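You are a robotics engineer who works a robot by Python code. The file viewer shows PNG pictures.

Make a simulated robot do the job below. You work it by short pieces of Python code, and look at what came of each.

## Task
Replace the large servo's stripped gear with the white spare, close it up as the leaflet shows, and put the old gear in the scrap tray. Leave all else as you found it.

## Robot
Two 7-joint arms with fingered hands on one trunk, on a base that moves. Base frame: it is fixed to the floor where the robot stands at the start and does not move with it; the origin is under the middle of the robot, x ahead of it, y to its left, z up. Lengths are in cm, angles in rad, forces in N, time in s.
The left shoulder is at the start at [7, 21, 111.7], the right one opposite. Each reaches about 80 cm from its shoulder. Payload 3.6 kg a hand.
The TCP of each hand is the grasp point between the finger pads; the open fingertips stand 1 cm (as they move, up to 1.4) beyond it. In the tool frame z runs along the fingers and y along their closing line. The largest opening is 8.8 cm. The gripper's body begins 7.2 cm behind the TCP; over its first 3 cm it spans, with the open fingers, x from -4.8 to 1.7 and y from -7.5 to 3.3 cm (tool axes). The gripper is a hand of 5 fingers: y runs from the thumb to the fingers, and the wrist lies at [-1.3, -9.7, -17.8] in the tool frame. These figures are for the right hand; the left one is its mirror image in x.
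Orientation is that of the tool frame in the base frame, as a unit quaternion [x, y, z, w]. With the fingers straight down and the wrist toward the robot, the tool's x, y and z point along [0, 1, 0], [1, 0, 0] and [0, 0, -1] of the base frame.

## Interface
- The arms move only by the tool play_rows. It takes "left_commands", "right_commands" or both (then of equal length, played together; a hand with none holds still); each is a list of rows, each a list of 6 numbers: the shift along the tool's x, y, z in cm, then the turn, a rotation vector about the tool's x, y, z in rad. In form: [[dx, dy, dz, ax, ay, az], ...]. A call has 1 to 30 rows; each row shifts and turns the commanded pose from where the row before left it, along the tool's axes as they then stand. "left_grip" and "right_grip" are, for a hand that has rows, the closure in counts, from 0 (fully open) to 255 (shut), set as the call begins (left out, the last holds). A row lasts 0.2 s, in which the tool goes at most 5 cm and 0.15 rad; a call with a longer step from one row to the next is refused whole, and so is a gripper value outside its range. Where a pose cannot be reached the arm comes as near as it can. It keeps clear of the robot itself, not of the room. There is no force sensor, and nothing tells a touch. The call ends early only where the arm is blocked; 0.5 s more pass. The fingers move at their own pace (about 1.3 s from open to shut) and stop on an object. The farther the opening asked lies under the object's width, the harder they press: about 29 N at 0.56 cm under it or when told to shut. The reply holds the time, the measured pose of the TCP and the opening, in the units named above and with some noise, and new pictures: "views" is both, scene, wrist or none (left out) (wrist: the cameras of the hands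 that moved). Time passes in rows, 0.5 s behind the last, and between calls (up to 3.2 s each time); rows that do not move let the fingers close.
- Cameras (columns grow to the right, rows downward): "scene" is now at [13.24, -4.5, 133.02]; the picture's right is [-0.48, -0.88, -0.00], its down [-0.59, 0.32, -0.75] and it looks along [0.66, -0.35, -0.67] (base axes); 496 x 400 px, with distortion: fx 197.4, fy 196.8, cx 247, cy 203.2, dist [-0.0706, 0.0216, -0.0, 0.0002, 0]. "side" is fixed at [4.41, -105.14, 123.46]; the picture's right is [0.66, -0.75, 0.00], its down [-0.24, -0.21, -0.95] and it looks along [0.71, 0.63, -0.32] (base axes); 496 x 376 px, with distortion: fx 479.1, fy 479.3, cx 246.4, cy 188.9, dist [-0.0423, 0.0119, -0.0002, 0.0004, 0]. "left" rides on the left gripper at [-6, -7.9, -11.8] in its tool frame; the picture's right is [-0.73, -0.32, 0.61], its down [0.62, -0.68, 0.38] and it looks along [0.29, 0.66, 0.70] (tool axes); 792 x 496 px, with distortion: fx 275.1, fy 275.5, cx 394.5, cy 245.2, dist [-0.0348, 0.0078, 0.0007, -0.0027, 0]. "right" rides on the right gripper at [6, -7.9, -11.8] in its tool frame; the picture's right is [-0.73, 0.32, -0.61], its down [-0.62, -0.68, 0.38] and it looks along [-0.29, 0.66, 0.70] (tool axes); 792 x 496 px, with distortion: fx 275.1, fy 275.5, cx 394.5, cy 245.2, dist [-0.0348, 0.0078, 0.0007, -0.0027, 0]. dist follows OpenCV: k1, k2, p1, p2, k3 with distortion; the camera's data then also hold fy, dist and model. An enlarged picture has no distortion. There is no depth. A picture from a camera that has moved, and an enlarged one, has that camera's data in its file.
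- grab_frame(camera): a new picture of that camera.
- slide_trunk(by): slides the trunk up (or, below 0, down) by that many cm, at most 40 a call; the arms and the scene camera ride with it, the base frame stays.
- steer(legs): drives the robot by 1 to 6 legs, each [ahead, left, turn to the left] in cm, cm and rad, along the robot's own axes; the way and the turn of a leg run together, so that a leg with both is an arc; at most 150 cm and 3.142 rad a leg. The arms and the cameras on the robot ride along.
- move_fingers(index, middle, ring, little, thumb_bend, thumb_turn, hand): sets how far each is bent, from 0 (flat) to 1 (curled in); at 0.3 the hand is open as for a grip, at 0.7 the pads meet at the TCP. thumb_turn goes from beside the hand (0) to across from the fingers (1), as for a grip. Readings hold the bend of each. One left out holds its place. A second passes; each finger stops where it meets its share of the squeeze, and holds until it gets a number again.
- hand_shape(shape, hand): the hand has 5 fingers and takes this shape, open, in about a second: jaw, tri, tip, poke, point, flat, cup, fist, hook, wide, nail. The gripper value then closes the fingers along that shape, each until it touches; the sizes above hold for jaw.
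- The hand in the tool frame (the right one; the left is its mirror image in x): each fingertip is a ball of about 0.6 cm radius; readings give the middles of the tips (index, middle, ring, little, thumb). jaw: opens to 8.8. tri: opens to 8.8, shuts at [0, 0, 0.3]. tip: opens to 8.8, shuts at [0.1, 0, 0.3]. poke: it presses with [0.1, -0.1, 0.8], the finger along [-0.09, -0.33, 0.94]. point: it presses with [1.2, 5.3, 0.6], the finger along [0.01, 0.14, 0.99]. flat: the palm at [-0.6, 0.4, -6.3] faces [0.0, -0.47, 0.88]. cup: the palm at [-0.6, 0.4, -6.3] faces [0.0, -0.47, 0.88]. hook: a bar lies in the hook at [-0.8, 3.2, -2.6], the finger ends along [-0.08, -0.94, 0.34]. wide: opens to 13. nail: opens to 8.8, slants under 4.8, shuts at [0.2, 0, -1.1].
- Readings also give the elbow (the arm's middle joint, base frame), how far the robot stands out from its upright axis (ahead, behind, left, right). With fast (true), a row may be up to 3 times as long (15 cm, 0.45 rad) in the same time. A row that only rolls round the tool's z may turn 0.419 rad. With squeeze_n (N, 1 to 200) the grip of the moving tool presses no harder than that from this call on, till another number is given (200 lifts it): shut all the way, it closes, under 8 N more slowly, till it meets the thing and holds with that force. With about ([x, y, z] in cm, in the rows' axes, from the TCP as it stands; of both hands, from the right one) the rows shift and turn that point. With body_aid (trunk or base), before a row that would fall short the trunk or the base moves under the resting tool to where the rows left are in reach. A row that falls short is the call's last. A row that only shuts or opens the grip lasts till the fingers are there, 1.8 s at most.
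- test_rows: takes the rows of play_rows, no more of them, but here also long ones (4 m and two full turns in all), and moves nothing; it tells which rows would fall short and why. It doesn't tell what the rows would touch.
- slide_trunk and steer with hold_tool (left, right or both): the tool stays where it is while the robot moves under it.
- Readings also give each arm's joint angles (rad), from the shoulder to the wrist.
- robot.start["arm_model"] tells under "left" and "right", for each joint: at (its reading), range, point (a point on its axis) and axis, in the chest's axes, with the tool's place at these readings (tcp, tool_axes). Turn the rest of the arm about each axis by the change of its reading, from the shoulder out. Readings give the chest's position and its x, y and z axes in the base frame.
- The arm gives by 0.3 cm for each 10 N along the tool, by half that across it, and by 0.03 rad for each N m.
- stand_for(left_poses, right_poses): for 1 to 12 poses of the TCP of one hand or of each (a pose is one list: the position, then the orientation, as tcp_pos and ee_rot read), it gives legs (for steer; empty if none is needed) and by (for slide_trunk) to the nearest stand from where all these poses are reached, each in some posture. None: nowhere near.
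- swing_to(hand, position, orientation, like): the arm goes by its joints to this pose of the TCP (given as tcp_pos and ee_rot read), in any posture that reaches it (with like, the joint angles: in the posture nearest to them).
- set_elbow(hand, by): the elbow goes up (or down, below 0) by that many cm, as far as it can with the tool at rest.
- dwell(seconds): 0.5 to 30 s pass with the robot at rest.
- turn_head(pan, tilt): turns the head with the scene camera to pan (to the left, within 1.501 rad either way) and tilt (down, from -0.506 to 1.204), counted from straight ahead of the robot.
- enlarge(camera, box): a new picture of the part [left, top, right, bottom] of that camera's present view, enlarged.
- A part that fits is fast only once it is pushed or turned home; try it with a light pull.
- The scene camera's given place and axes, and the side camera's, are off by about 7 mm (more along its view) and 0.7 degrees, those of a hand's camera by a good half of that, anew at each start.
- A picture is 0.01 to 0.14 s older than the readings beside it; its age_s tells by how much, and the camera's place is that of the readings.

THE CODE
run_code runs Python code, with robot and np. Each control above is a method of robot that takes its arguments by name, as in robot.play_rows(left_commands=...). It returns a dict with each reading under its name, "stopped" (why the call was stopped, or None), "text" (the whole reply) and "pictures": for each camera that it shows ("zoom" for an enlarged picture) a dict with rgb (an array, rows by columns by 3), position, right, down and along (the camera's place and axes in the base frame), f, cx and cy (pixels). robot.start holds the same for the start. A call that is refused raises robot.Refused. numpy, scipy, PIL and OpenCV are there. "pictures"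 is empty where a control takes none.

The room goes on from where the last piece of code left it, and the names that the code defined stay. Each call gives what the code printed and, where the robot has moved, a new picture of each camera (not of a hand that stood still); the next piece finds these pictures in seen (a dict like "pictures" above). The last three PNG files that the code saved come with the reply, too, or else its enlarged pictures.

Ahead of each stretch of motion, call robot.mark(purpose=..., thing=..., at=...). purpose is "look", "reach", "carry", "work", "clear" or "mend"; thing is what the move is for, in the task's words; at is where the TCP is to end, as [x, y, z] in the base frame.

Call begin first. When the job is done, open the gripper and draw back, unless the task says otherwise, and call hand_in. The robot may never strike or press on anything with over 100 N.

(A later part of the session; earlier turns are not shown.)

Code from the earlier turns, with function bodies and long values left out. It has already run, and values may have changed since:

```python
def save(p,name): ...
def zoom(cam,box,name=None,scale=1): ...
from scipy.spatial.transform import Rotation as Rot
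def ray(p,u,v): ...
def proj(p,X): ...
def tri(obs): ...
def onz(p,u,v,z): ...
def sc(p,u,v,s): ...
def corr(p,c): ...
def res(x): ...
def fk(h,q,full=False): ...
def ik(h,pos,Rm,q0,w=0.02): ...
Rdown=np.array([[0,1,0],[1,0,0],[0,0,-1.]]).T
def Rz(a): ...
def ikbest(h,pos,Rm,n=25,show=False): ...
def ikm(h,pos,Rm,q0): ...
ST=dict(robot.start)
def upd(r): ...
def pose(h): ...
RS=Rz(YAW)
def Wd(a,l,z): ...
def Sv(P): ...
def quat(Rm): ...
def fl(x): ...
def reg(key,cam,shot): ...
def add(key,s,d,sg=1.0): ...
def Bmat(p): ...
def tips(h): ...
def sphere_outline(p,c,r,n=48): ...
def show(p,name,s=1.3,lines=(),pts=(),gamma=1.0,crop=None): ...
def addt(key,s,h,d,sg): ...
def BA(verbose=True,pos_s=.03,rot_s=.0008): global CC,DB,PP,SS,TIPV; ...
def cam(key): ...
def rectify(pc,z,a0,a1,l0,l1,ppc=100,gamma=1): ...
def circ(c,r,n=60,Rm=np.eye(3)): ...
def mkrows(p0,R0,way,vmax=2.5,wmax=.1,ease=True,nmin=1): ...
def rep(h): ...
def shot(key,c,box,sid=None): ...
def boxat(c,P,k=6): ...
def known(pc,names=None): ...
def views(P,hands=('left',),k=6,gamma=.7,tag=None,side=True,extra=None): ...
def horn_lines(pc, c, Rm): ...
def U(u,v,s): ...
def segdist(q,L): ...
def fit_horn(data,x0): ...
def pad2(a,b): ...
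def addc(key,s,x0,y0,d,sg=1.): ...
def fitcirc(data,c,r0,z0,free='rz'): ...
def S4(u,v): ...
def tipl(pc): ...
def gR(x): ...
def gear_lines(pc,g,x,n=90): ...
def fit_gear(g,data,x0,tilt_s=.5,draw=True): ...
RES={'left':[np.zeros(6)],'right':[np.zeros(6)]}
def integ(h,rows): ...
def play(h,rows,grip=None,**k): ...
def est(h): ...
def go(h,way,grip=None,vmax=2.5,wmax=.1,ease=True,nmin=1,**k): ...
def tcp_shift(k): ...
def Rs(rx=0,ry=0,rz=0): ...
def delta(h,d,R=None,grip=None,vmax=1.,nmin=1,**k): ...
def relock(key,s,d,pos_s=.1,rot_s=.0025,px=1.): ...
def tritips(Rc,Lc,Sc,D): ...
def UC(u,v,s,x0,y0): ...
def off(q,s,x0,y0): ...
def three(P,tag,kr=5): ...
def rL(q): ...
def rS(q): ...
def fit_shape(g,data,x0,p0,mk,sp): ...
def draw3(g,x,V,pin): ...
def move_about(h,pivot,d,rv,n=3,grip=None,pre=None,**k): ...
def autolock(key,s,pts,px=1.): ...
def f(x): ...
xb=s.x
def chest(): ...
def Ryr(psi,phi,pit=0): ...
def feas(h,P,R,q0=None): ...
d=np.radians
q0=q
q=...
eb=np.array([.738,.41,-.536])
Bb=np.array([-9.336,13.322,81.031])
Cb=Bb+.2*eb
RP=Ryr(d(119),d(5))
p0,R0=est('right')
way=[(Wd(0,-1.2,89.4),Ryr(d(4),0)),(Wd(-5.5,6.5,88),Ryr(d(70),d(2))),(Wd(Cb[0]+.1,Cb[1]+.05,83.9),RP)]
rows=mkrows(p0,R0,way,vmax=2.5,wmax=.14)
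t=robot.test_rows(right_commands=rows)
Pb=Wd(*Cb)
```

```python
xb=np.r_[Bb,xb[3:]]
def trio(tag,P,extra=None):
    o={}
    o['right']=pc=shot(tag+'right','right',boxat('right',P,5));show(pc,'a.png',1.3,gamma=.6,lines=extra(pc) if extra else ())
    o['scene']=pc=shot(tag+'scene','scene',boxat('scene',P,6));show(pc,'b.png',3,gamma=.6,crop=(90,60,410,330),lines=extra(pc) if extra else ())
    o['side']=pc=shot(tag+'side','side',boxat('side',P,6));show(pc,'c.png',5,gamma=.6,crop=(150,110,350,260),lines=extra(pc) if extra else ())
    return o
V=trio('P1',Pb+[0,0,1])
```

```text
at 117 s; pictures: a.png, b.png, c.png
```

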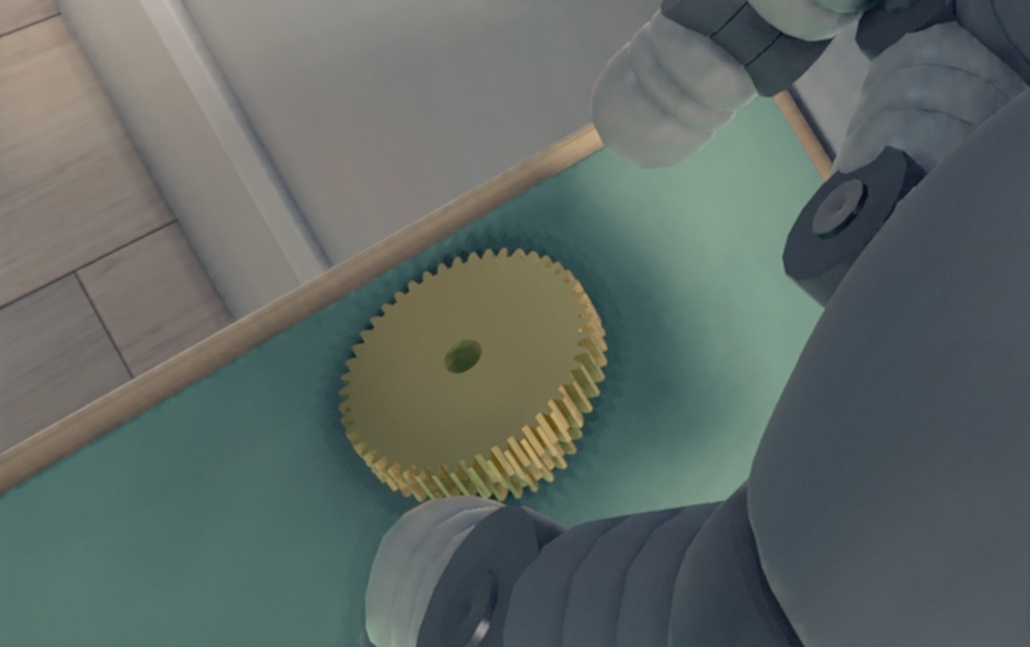

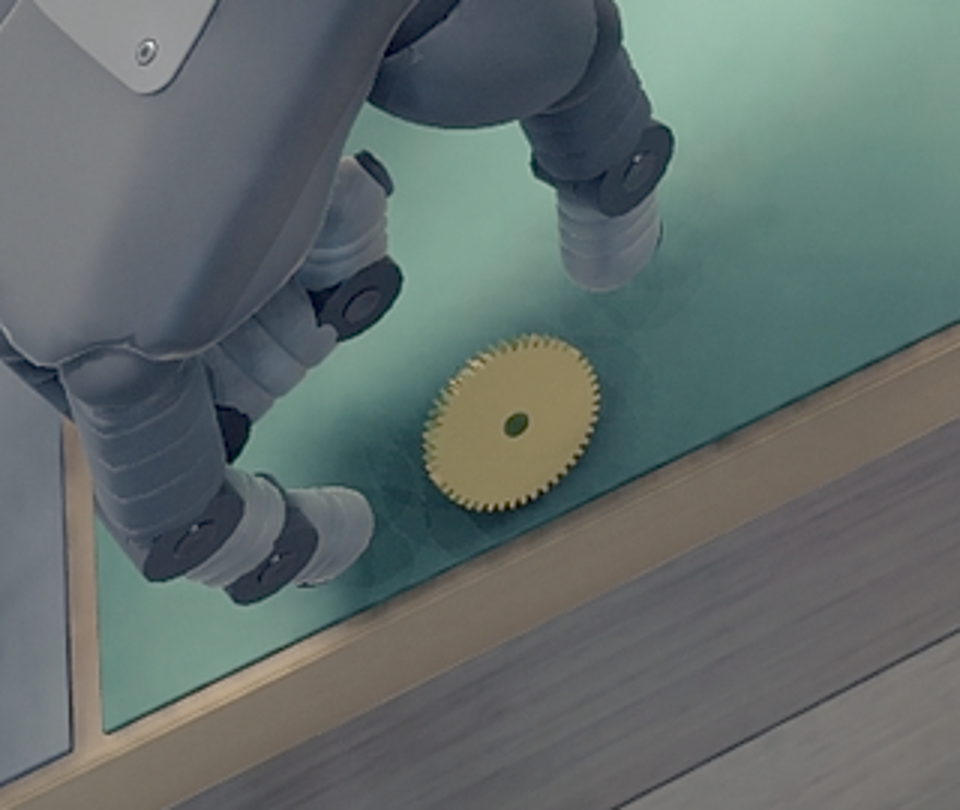

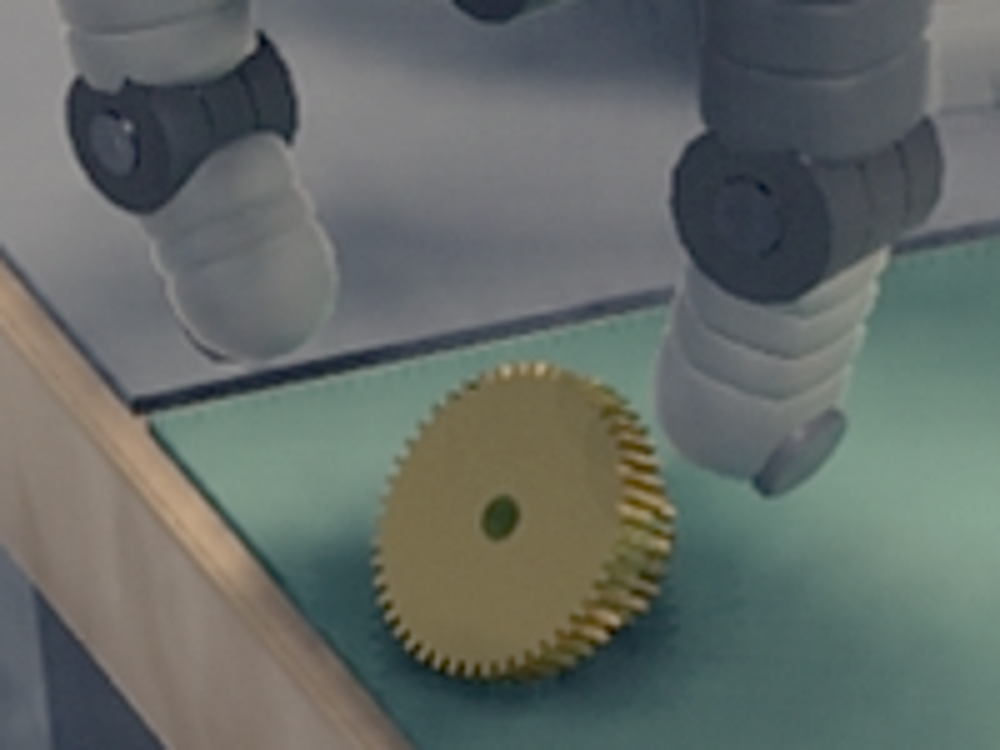

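```python
fR=lambda q:U(*q,1.3);fC=lambda q:UC(*q,3,90,60);fS=lambda q:UC(*q,5,150,110)
def shifted(pc,X,q):
    # translate the camera sideways so that X projects at q
    o,dv=ray(pc,*q);dv=dv/np.linalg.norm(dv);w=X-o;p=dict(pc);p['position']=np.array(pc['position'])+(w-dv*(w@dv));return p
def gearframe(x):
    e=RS.T@gR(x)[:,2];v=np.cross([0,0,1],e);v/=np.linalg.norm(v);return np.stack([e,v,np.cross(e,v)],1)
def reltips(V,bore,D,x):
    B=Wd(*x[:3]);C=[shifted(V[c],B,f(q)) for c,f,q in zip(('right','scene','side'),(fR,fC,fS),bore)]
    print('cam shifts',[np.round((c['position']-V[k]['position'])@RS,2) for c,k in zip(C,('right','scene','side'))])
    out={}
    for n,qs in D.items():
        X,e=tri([(c,)+tuple(f(q)) for c,f,q in zip(C,(fR,fC,fS),qs) if q is not None]);out[n]=Sv(X)
        print(n,Sv(X),'res',e,'axial,lateral,up',(Sv(X)-x[:3])@gearframe(x))
    return C,out
C,T=reltips(V,[(463,356),(516,425),(501,517)],{'index':[(656,103),(329,532),(256,281)],'thumb':[(449,580),(609,241),(748,389)]},xb)
print(Sv(tips('right'))[[0,4]])
show(C[0],'a.png',1.3,gamma=.6,lines=list(gear_lines(C[0],'brass',xb).values())+[sphere_outline(C[0],Wd(*T['index']),.6),sphere_outline(C[0],Wd(*T['thumb']),.68)])
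show(C[1],'b.png',3,gamma=.6,crop=(90,60,410,330),lines=list(gear_lines(C[1],'brass',xb).values())+[sphere_outline(C[1],Wd(*T['index']),.6),sphere_outline(C[1],Wd(*T['thumb']),.68)])
show(C[2],'c.png',5,gamma=.6,crop=(150,110,350,260),lines=list(gear_lines(C[2],'brass',xb).values())+[sphere_outline(C[2],Wd(*T['index']),.6),sphere_outline(C[2],Wd(*T['thumb']),.68)])
```

```text
cam shifts [array([-0.19, -0.03, -0.03]), array([0.01, 0.  , 0.01]), array([-0.02, -0.  , -0.02])]
index [-10.389  15.548  82.392] res [0.036 0.023 0.016] axial,lateral,up [-0.594  2.457  1.235]
thumb [-8.016 11.315 82.511] res [0.067 0.049 0.036] axial,lateral,up [-0.641 -2.395  1.346]
[[-10.226  15.544  82.615]
 [ -7.92   11.334  82.658]]
at 117 s; pictures: a.png, b.png, c.png
```

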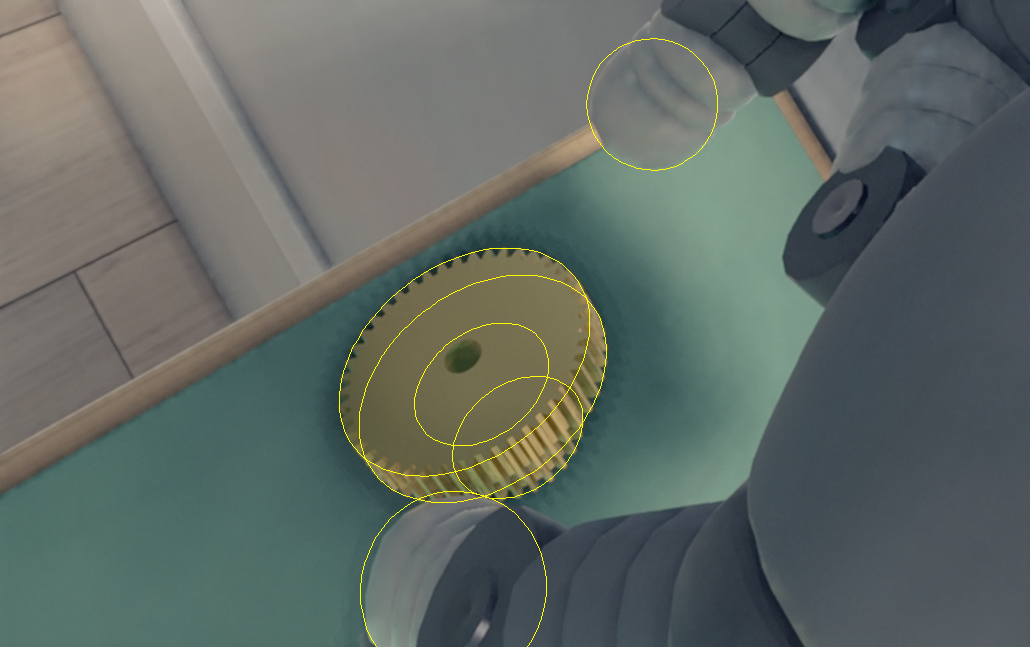

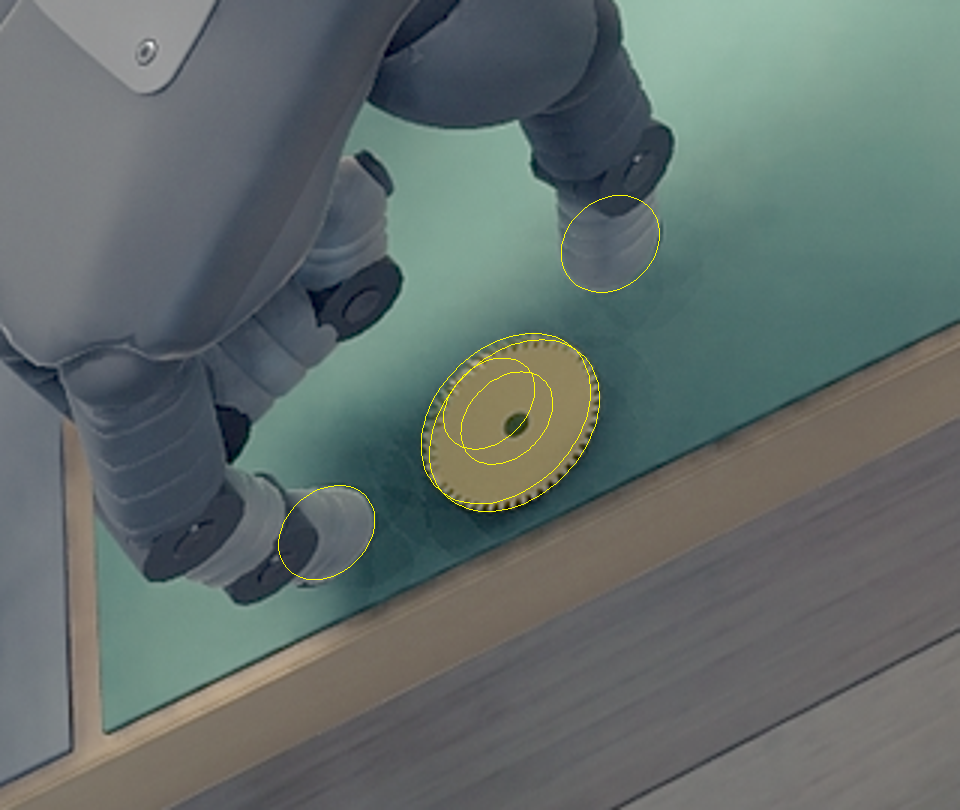

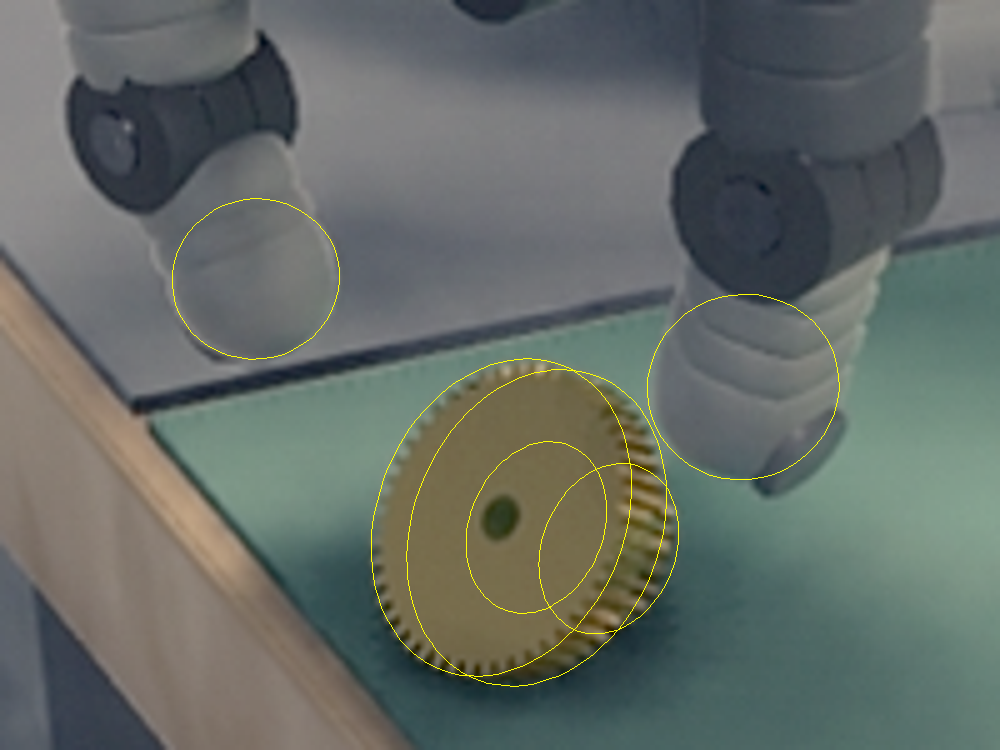

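```python
r=delta('right',(-.01,-.04,-1.55),grip=162,vmax=.5)
V=trio('P2',Pb+[0,0,.3])
```

```text
right t 118.3 tcp [-9.145 13.438 81.3  ] rot [0.053 0.09  2.076] w 3.33 q [1.412, 0.166, -1.768, 1.354, 2.087, -1.012, -1.087]
   tips [[0.06, 2.2, 0.33], [-0.64, -0.24, -3.99], [-2.09, -0.64, -4.62], [-3.13, -0.67, -5.17], [0.02, -2.33, 0.23]] [0.55, 0.93, 0.95, 0.96, 0.55, 1.0]
   tipsS [[-10.29, 15.32, 80.98], [-8.17, 13.7, 85.22], [-8.05, 11.38, 81.07]]
   meas-cmd [ 0.031  0.036 -0.195 -0.001  0.     0.003] mean [ 0.117  0.028 -0.118 -0.001 -0.001  0.005]
at 118 s; pictures: scene, right, side, a.png, b.png, c.png
```

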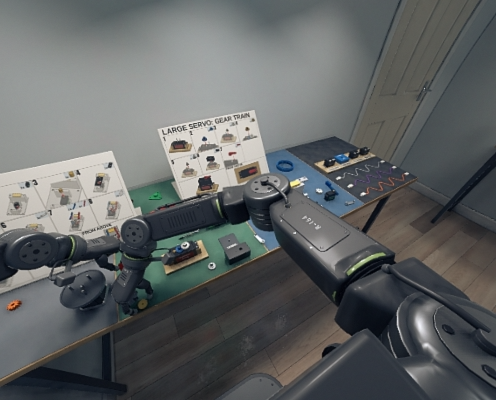

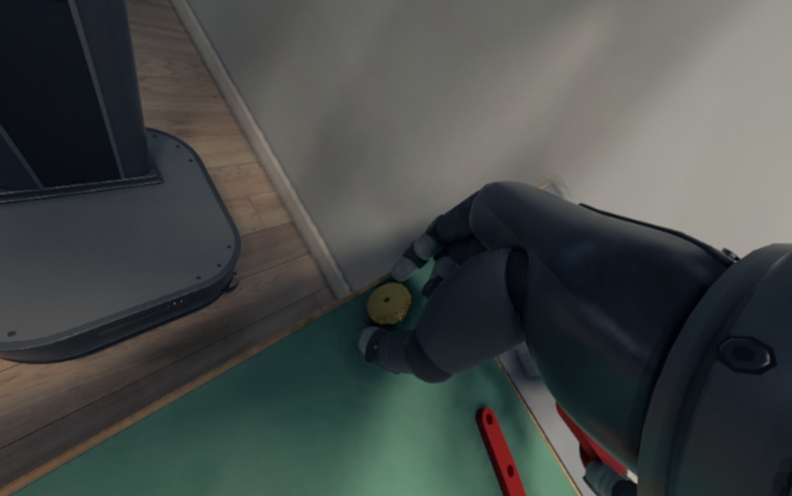

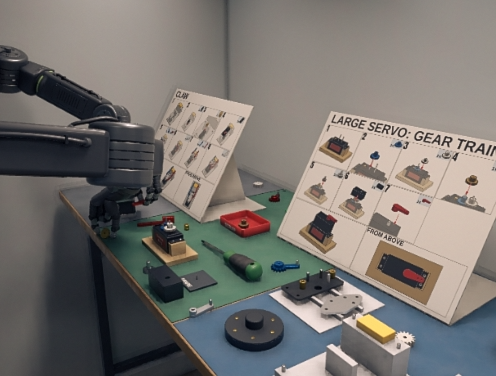

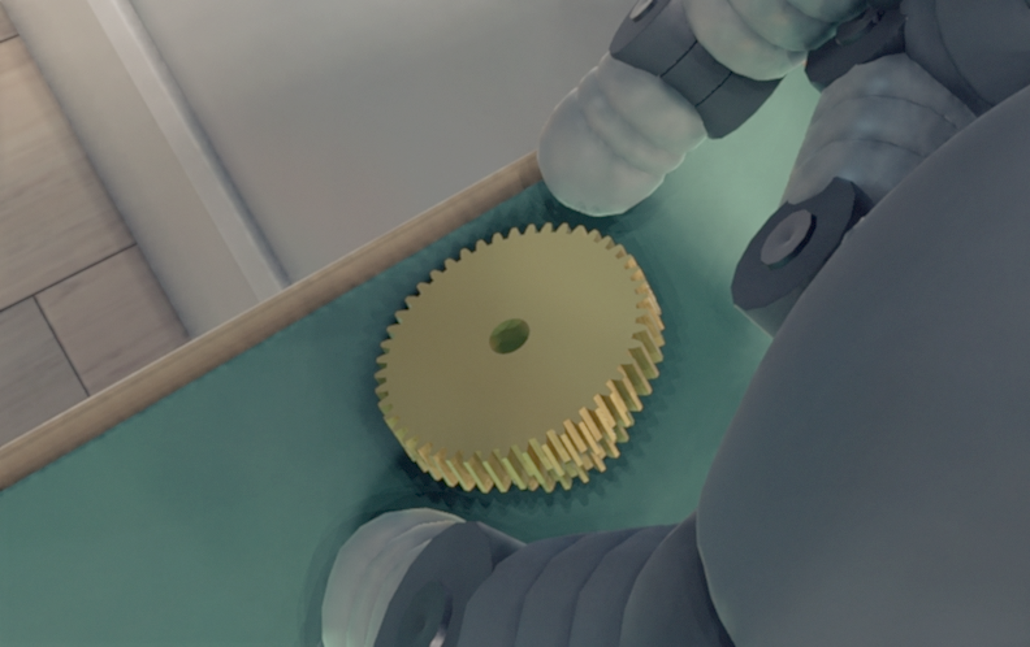

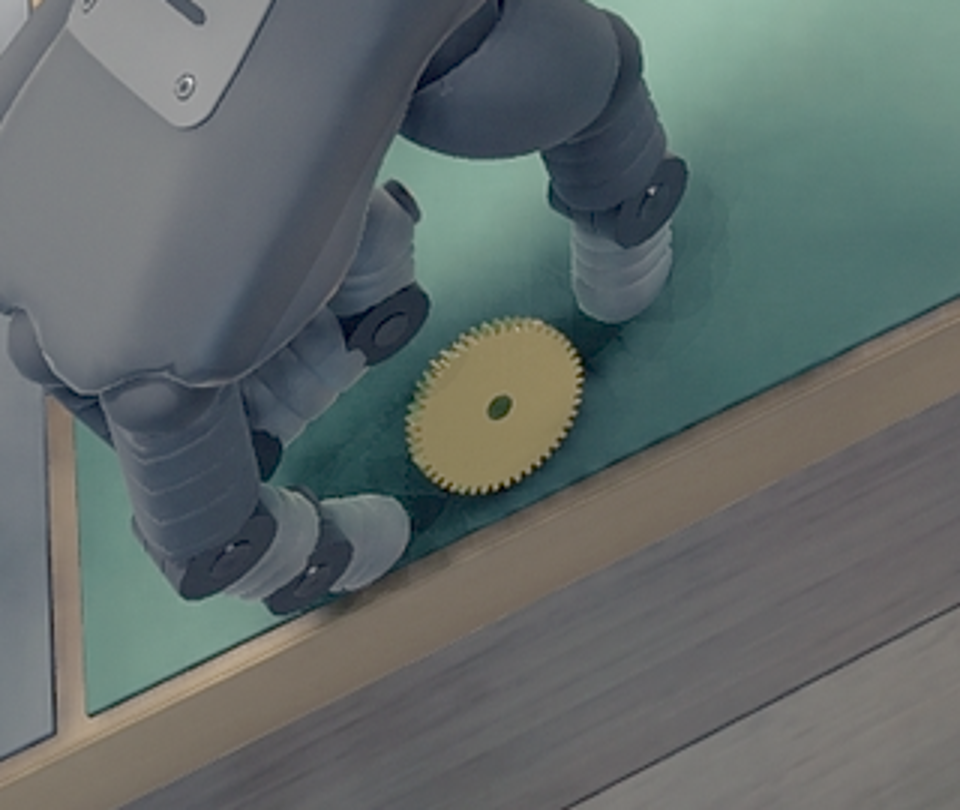

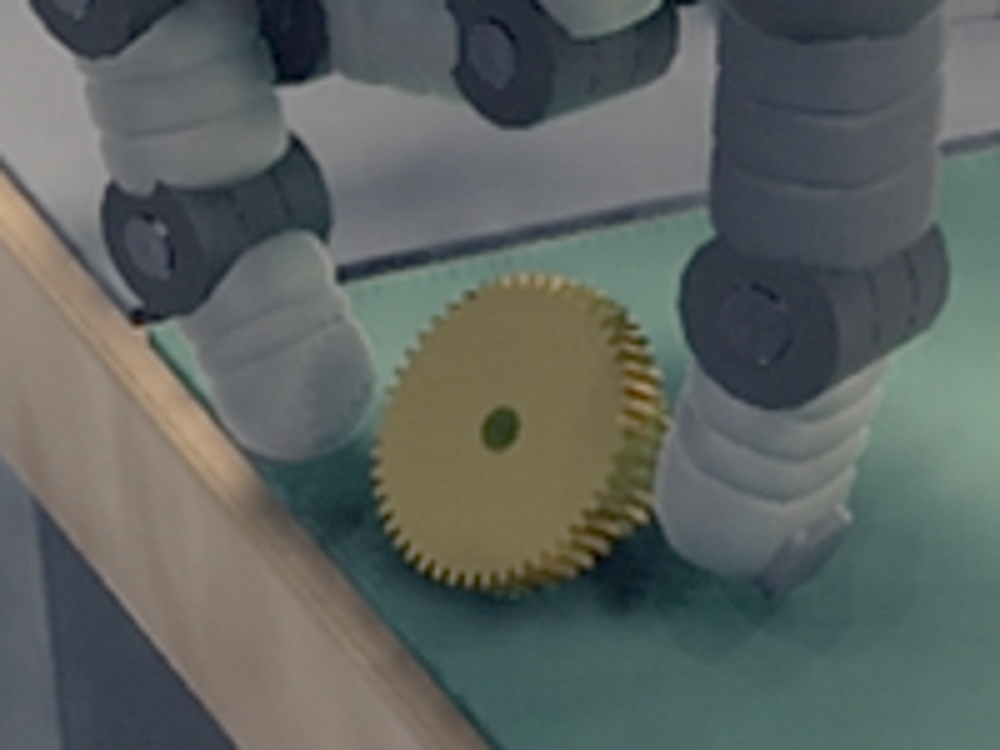

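```python
def drawtips(C,T,g,x):
    for pc,n,s,cr in zip(C,'abc',(1.3,3,5),(None,(90,60,410,330),(150,110,350,260))):
        show(pc,n+'.png',s,gamma=.6,crop=cr,lines=list(gear_lines(pc,g,x).values())+[sphere_outline(pc,Wd(*T['index']),.6),sphere_outline(pc,Wd(*T['thumb']),.68)])
C,T=reltips(V,[(509,336),(498,408),(500,429)],{'index':[(602,151),(364,540),(293,380)],'thumb':[(412,596),(622,273),(750,487)]},xb)
print(Sv(tips('right'))[[0,4]]);drawtips(C,T,'brass',xb)
```

```text
cam shifts [array([-0.23, -0.07, -0.06]), array([ 0.  , -0.01, -0.  ]), array([-0.01, -0.  , -0.01])]
index [-10.296  15.351  80.9  ] res [0.023 0.021 0.007] axial,lateral,up [ 0.194  2.24  -0.033]
thumb [-8.093 11.369 81.005] res [0.026 0.007 0.02 ] axial,lateral,up [ 0.131 -2.31   0.053]
[[-10.29   15.319  80.977]
 [ -8.049  11.382  81.072]]
at 118 s; pictures: a.png, b.png, c.png
```

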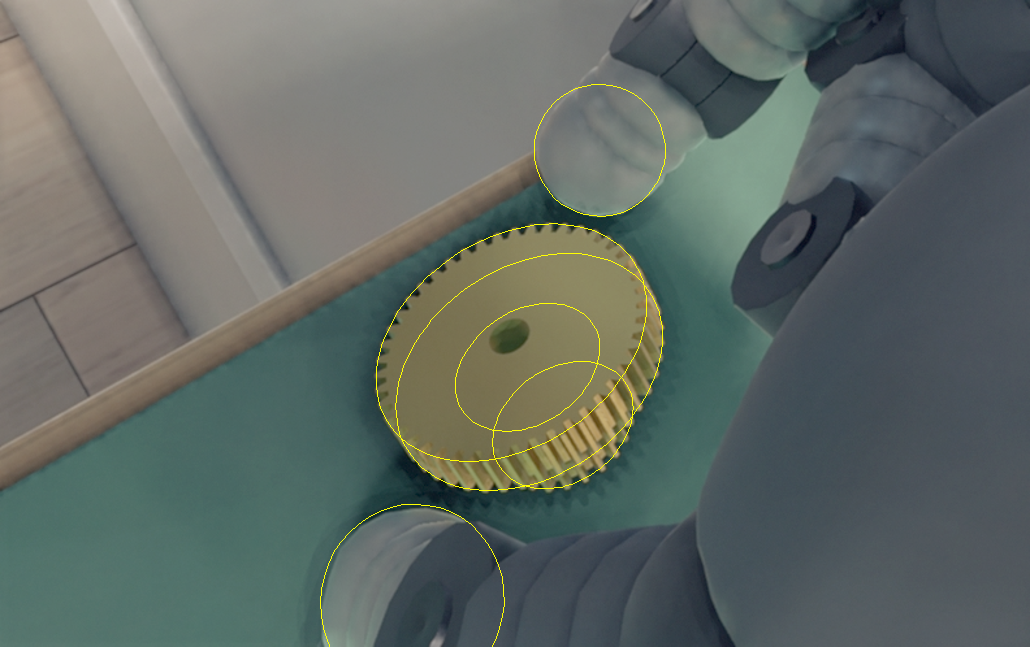

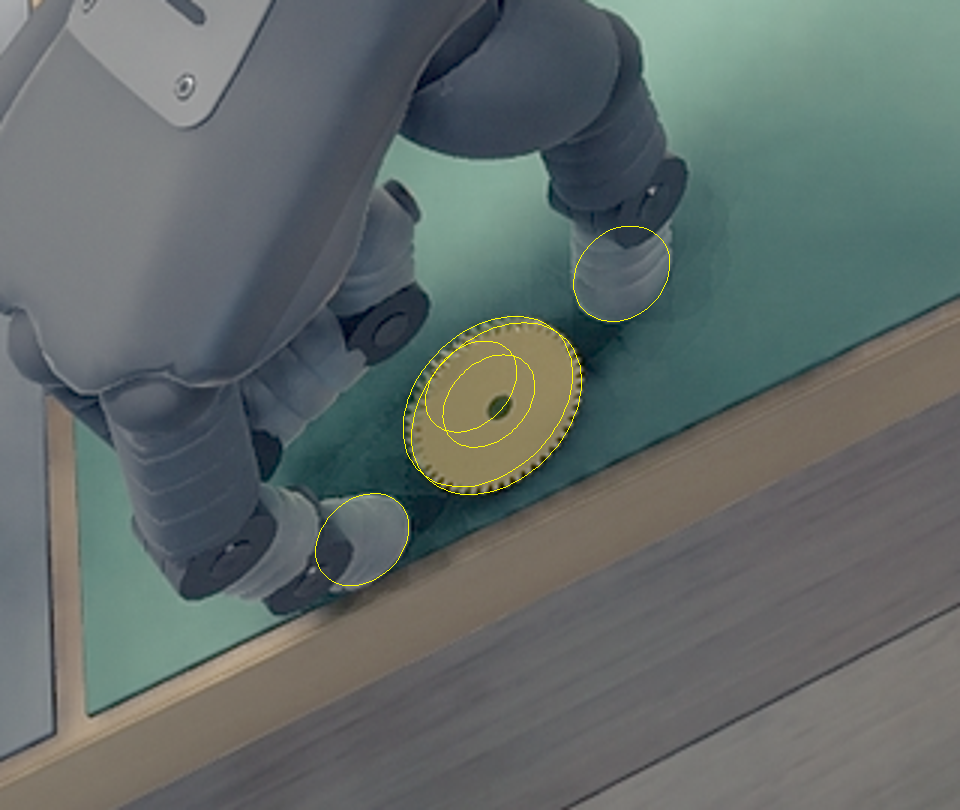

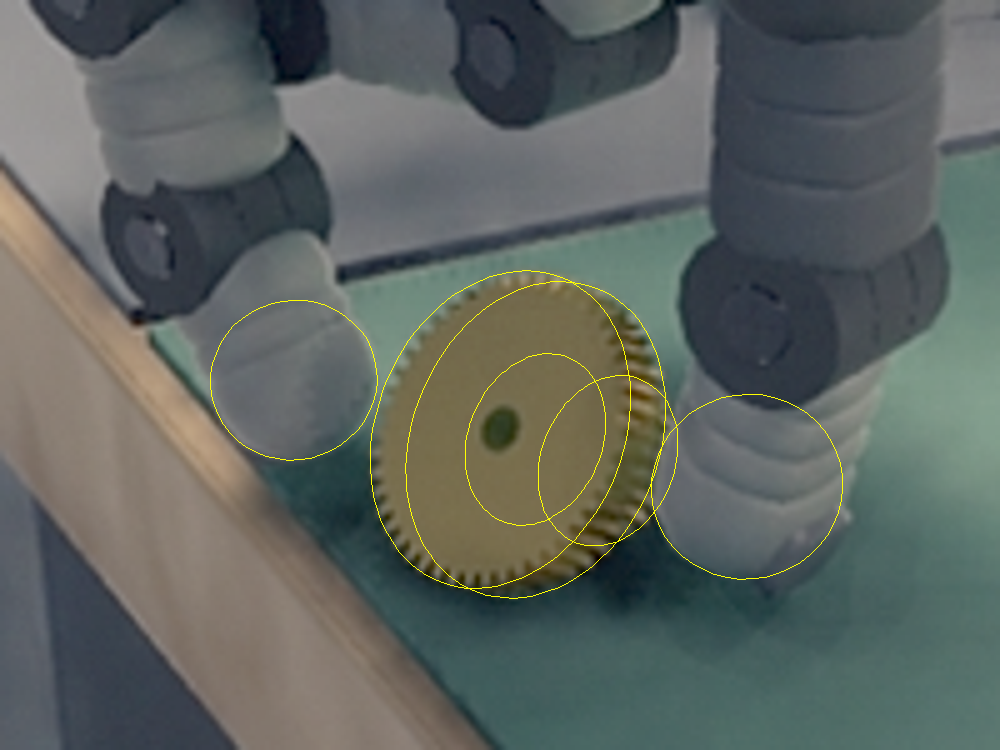

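```python
r=move_about('right',Wd(*T['index']),(0,0,0),(0,0,.016),n=1)
r=play('right',[[0]*6]*4,grip=255,squeeze_n=3.5)
V=trio('P3',Pb+[0,0,.3])
```

```text
right t 119.0 tcp [-9.099 13.461 81.33 ] rot [0.05 0.09 2.09] w 3.33 q [1.41, 0.162, -1.765, 1.344, 2.091, -1.025, -1.1]
   tips [[0.06, 2.2, 0.33], [-0.64, -0.24, -3.99], [-2.09, -0.64, -4.62], [-3.13, -0.67, -5.17], [0.02, -2.33, 0.23]] [0.55, 0.93, 0.95, 0.96, 0.55, 1.0]
   tipsS [[-10.27, 15.33, 81.0], [-8.14, 13.74, 85.25], [-7.97, 11.42, 81.11]]
   meas-cmd [ 0.046  0.04  -0.165 -0.001 -0.002  0.001] mean [ 0.099  0.031 -0.13  -0.001 -0.001  0.004]
right t 120.8 tcp [-9.129 13.494 81.28 ] rot [0.05 0.09 2.09] w 1.97 q [1.41, 0.161, -1.766, 1.342, 2.091, -1.025, -1.1]
   tips [[0.04, 1.61, 0.32], [-0.69, -0.3, -4.52], [-2.13, -0.52, -5.08], [-3.0, -0.5, -5.65], [-0.1, -1.6, 0.21]] [0.6, 0.97, 0.99, 0.99, 0.61, 1.0]
   tipsS [[-9.99, 14.86, 80.96], [-8.05, 13.77, 85.73], [-8.26, 12.15, 81.06]]
   meas-cmd [ 0.016  0.074 -0.215 -0.001 -0.002  0.001] mean [ 0.083  0.039 -0.147 -0.001 -0.001  0.003]
at 121 s; pictures: scene, right, side, a.png, b.png, c.png
```

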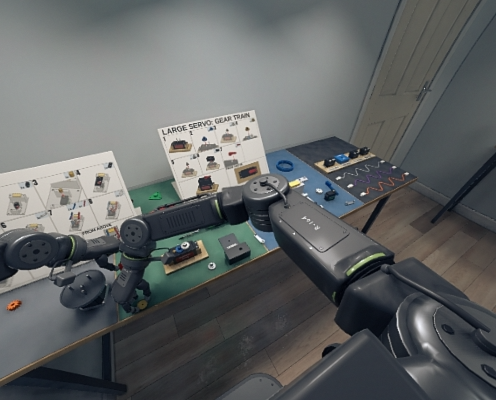

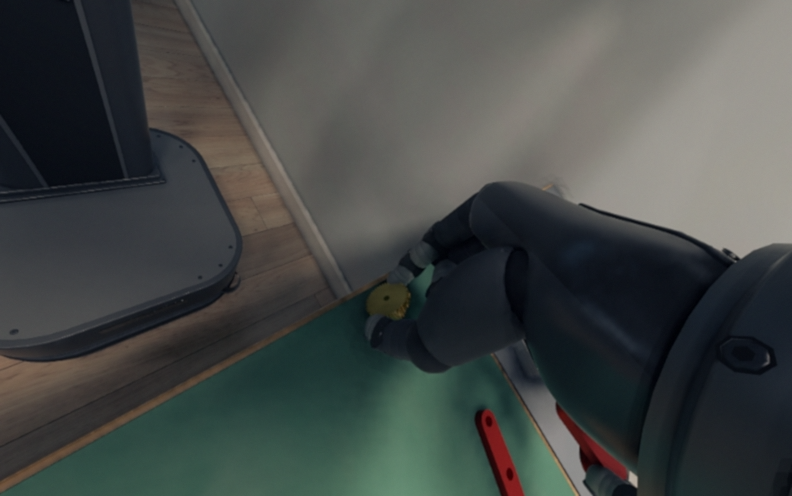

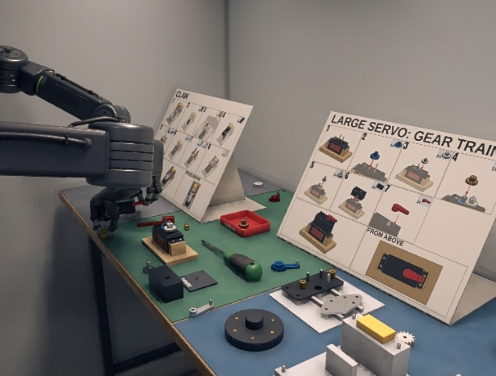

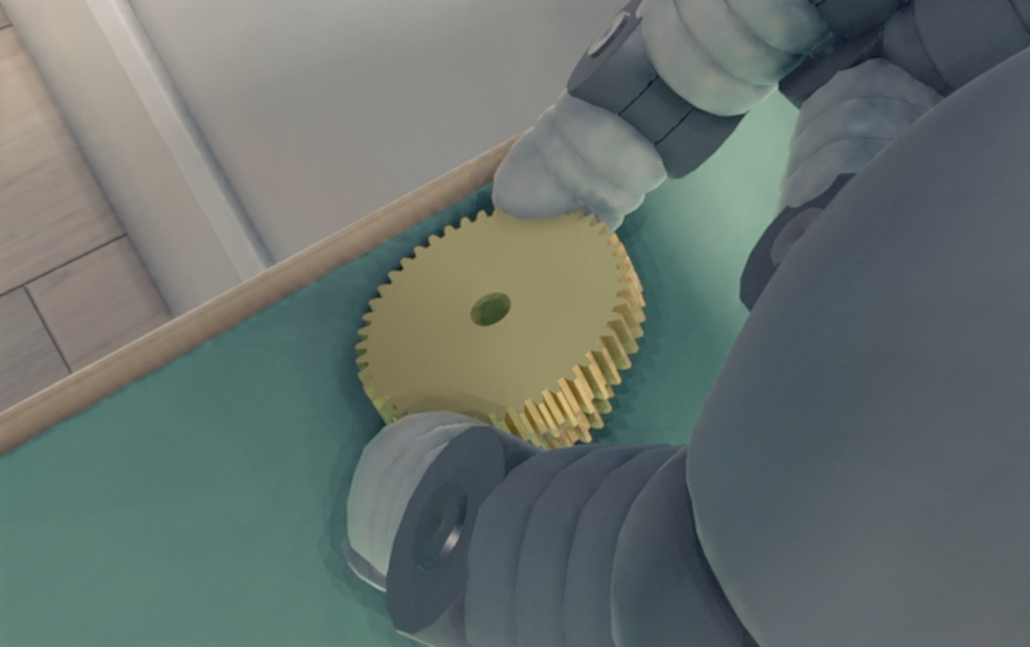

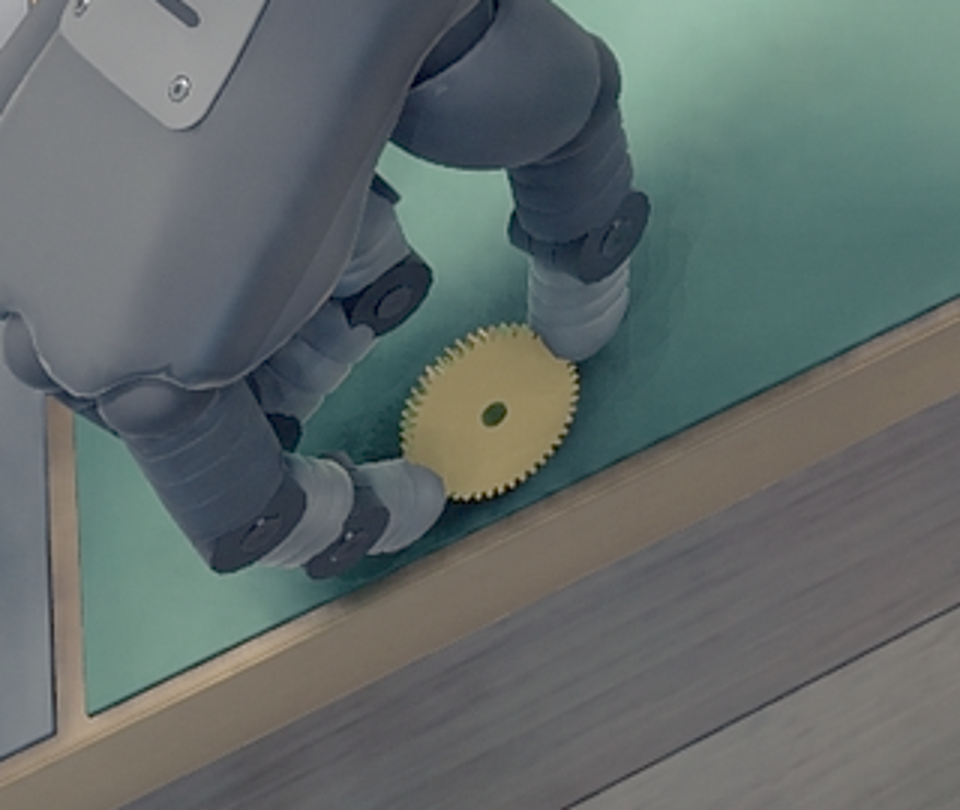

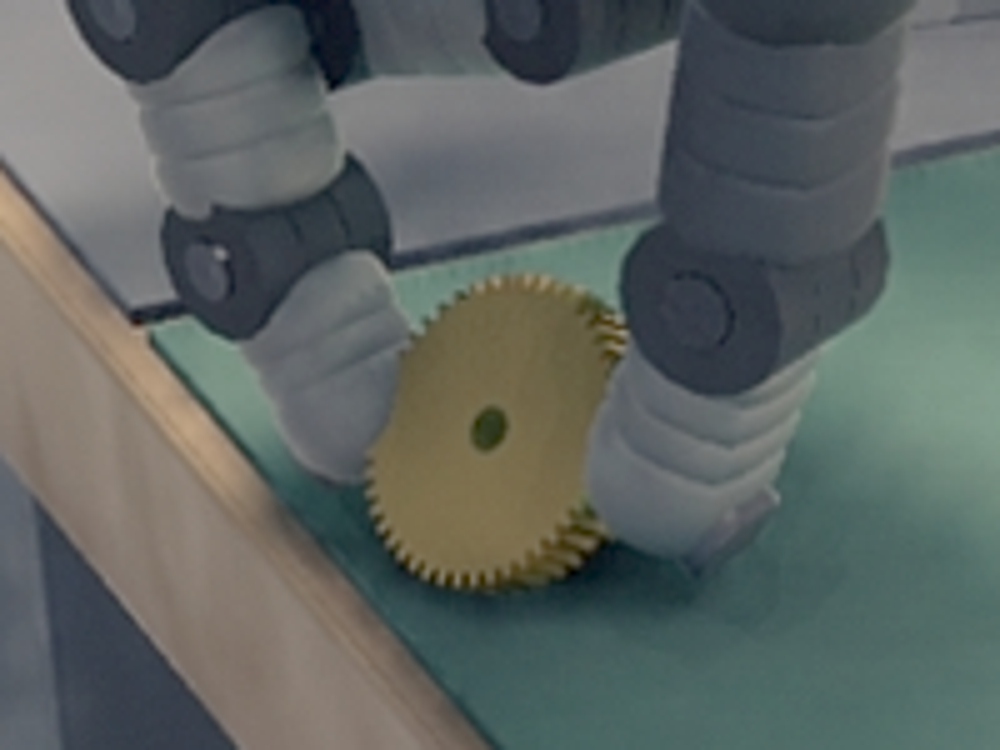

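```python
p0,R0=est('right');s0=Sv(p0);print(s0)
robot.mark(purpose='mend',thing='brass gear',at=fl(Wd(-4.3,10.9,81.1)))
way=[(Wd(s0[0]+.5,s0[1]-.1,s0[2]+.3),Ryr(d(119),d(4))),(Wd(-6.3,12.2,s0[2]+.5),Ryr(d(108),d(-18)))]
r=go('right',way,vmax=.7,wmax=.07)
Pb=pose('right')[0]
V=trio('P4',Pb)
```

```text
[-9.062 13.46  81.348]
right t 123.3 tcp [-6.28  12.296 81.87 ] rot [-0.212 -0.294  1.868] w 1.97 q [1.543, 0.335, -1.946, 1.712, 1.614, -0.49, -0.681]
   tips [[0.04, 1.61, 0.32], [-0.65, -0.29, -4.6], [-2.13, -0.52, -5.08], [-3.0, -0.5, -5.65], [-0.1, -1.6, 0.21]] [0.6, 0.98, 0.99, 1.0, 0.61, 1.0]
   tipsS [[-6.72, 13.85, 81.55], [-6.94, 11.77, 86.45], [-5.63, 10.82, 81.7]]
   meas-cmd [ 0.106  0.145 -0.12  -0.001  0.002  0.004] mean [ 0.087  0.057 -0.143 -0.001 -0.001  0.003]
at 123 s; pictures: scene, right, side, a.png, b.png, c.png
```

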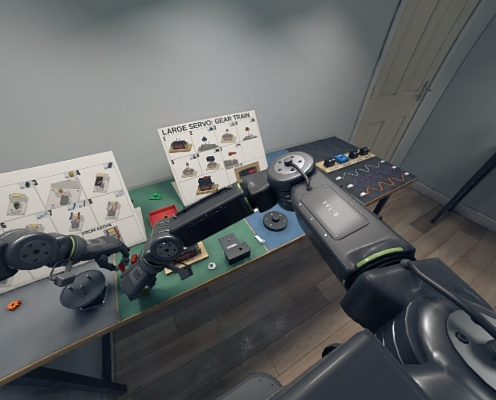

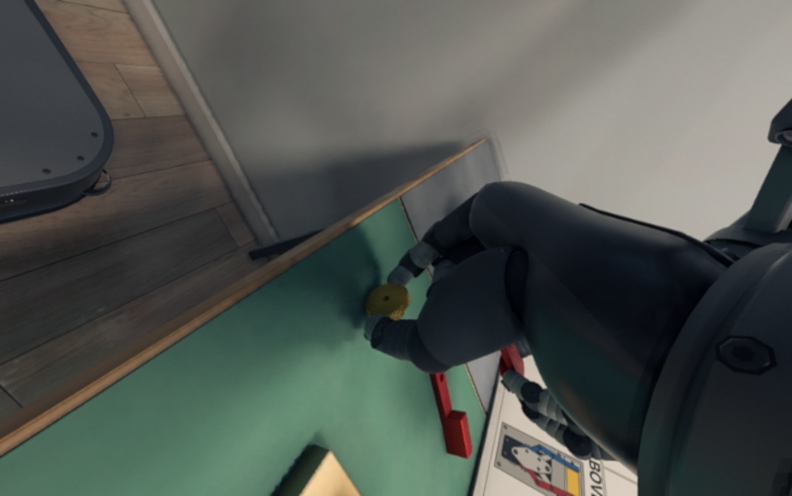

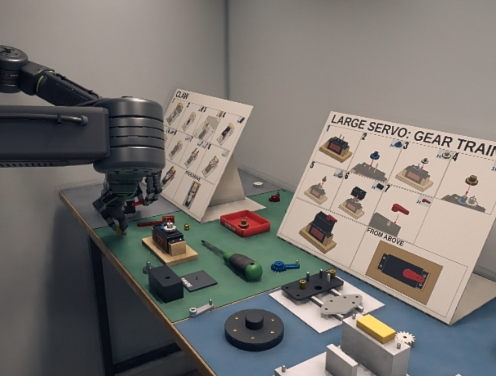

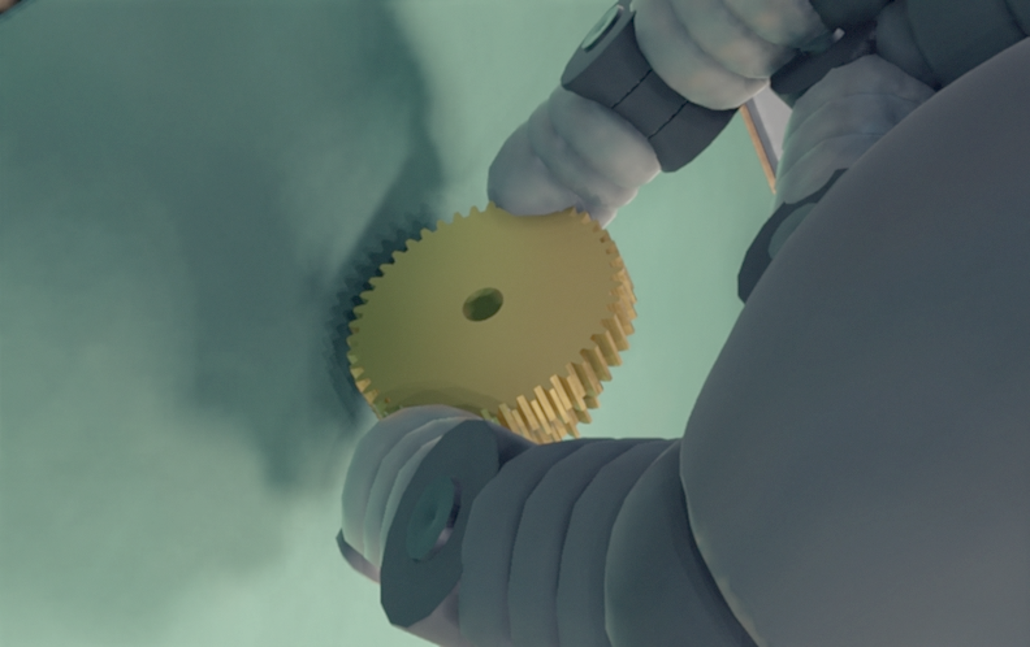

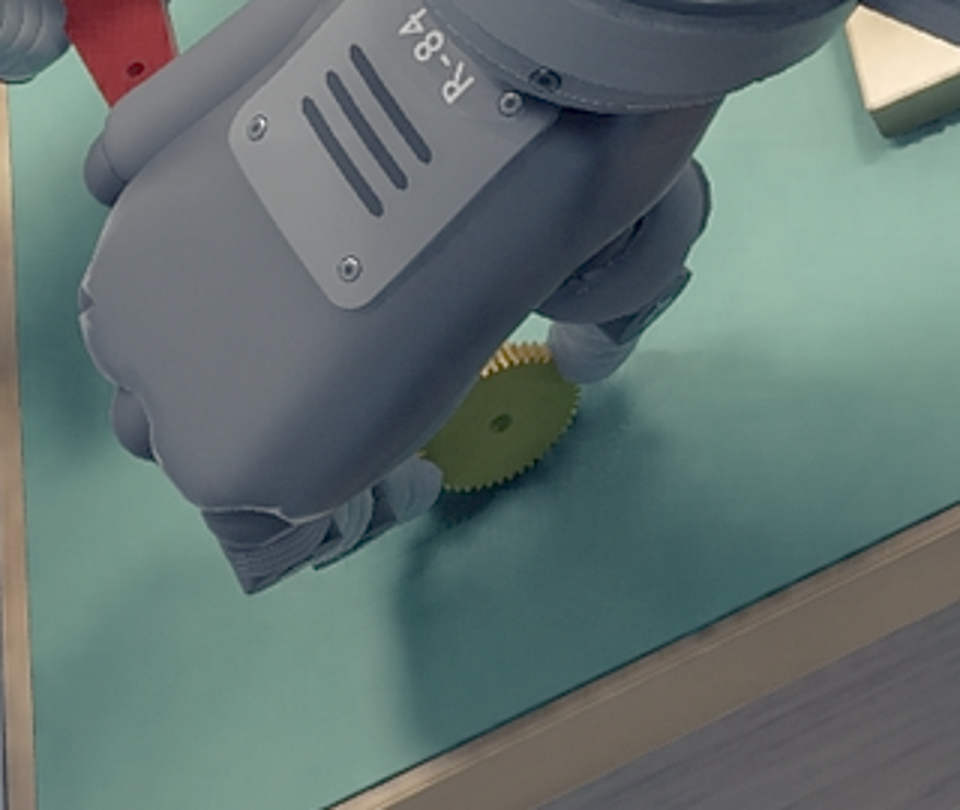

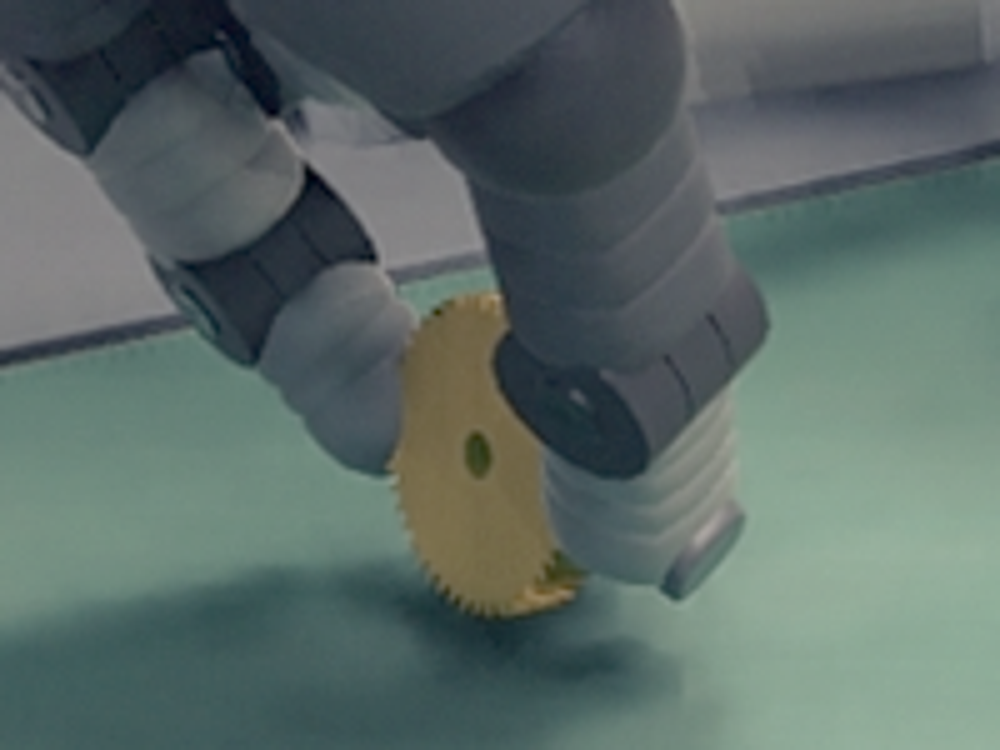

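```python
p0,R0=est('right');s0=Sv(p0)
way=[(Wd(-4.3,10.9,81.5),Ryr(d(93),d(-71)))]
rows=mkrows(p0,R0,way,vmax=.7,wmax=.09);print(len(rows))
t=robot.test_rows(right_commands=rows);print(t['text'][:300])
if t['text'].startswith('every row'):
    r=play('right',rows)
    Pb=pose('right')[0]
    V=views(Pb,hands=('right','left'),k=5,tag='P5',gamma=.6)
```

```text
14
every row is in reach
right fingertips at the last pose, as now bent (base frame): [[60.1, -19.1, 81.4], [55.4, -20.0, 83.6], [55.3, -20.2, 85.1], [55.1, -20.3, 86.1], [59.3, -22.2, 81.4]]
right t 126.5 tcp [-4.23  10.795 81.56 ] rot [-0.946 -0.992  1.394] w 1.79 q [0.922, 0.476, -1.691, 1.969, -0.471, -0.848, 0.15]
   tips [[0.0, 1.5, 0.3], [-0.65, -0.29, -4.6], [-2.13, -0.52, -5.08], [-3.0, -0.5, -5.65], [0.06, -1.62, 0.28]] [0.61, 0.98, 0.99, 1.0, 0.63, 1.0]
   tipsS [[-4.03, 12.31, 81.46], [-8.35, 10.29, 83.67], [-3.9, 9.19, 81.42]]
   meas-cmd [ 0.162 -0.041 -0.079 -0.005 -0.003  0.005] mean [ 0.097  0.043 -0.133 -0.002 -0.001  0.004]
at 127 s; pictures: scene, right, side, a.png, b.png, c.png
```

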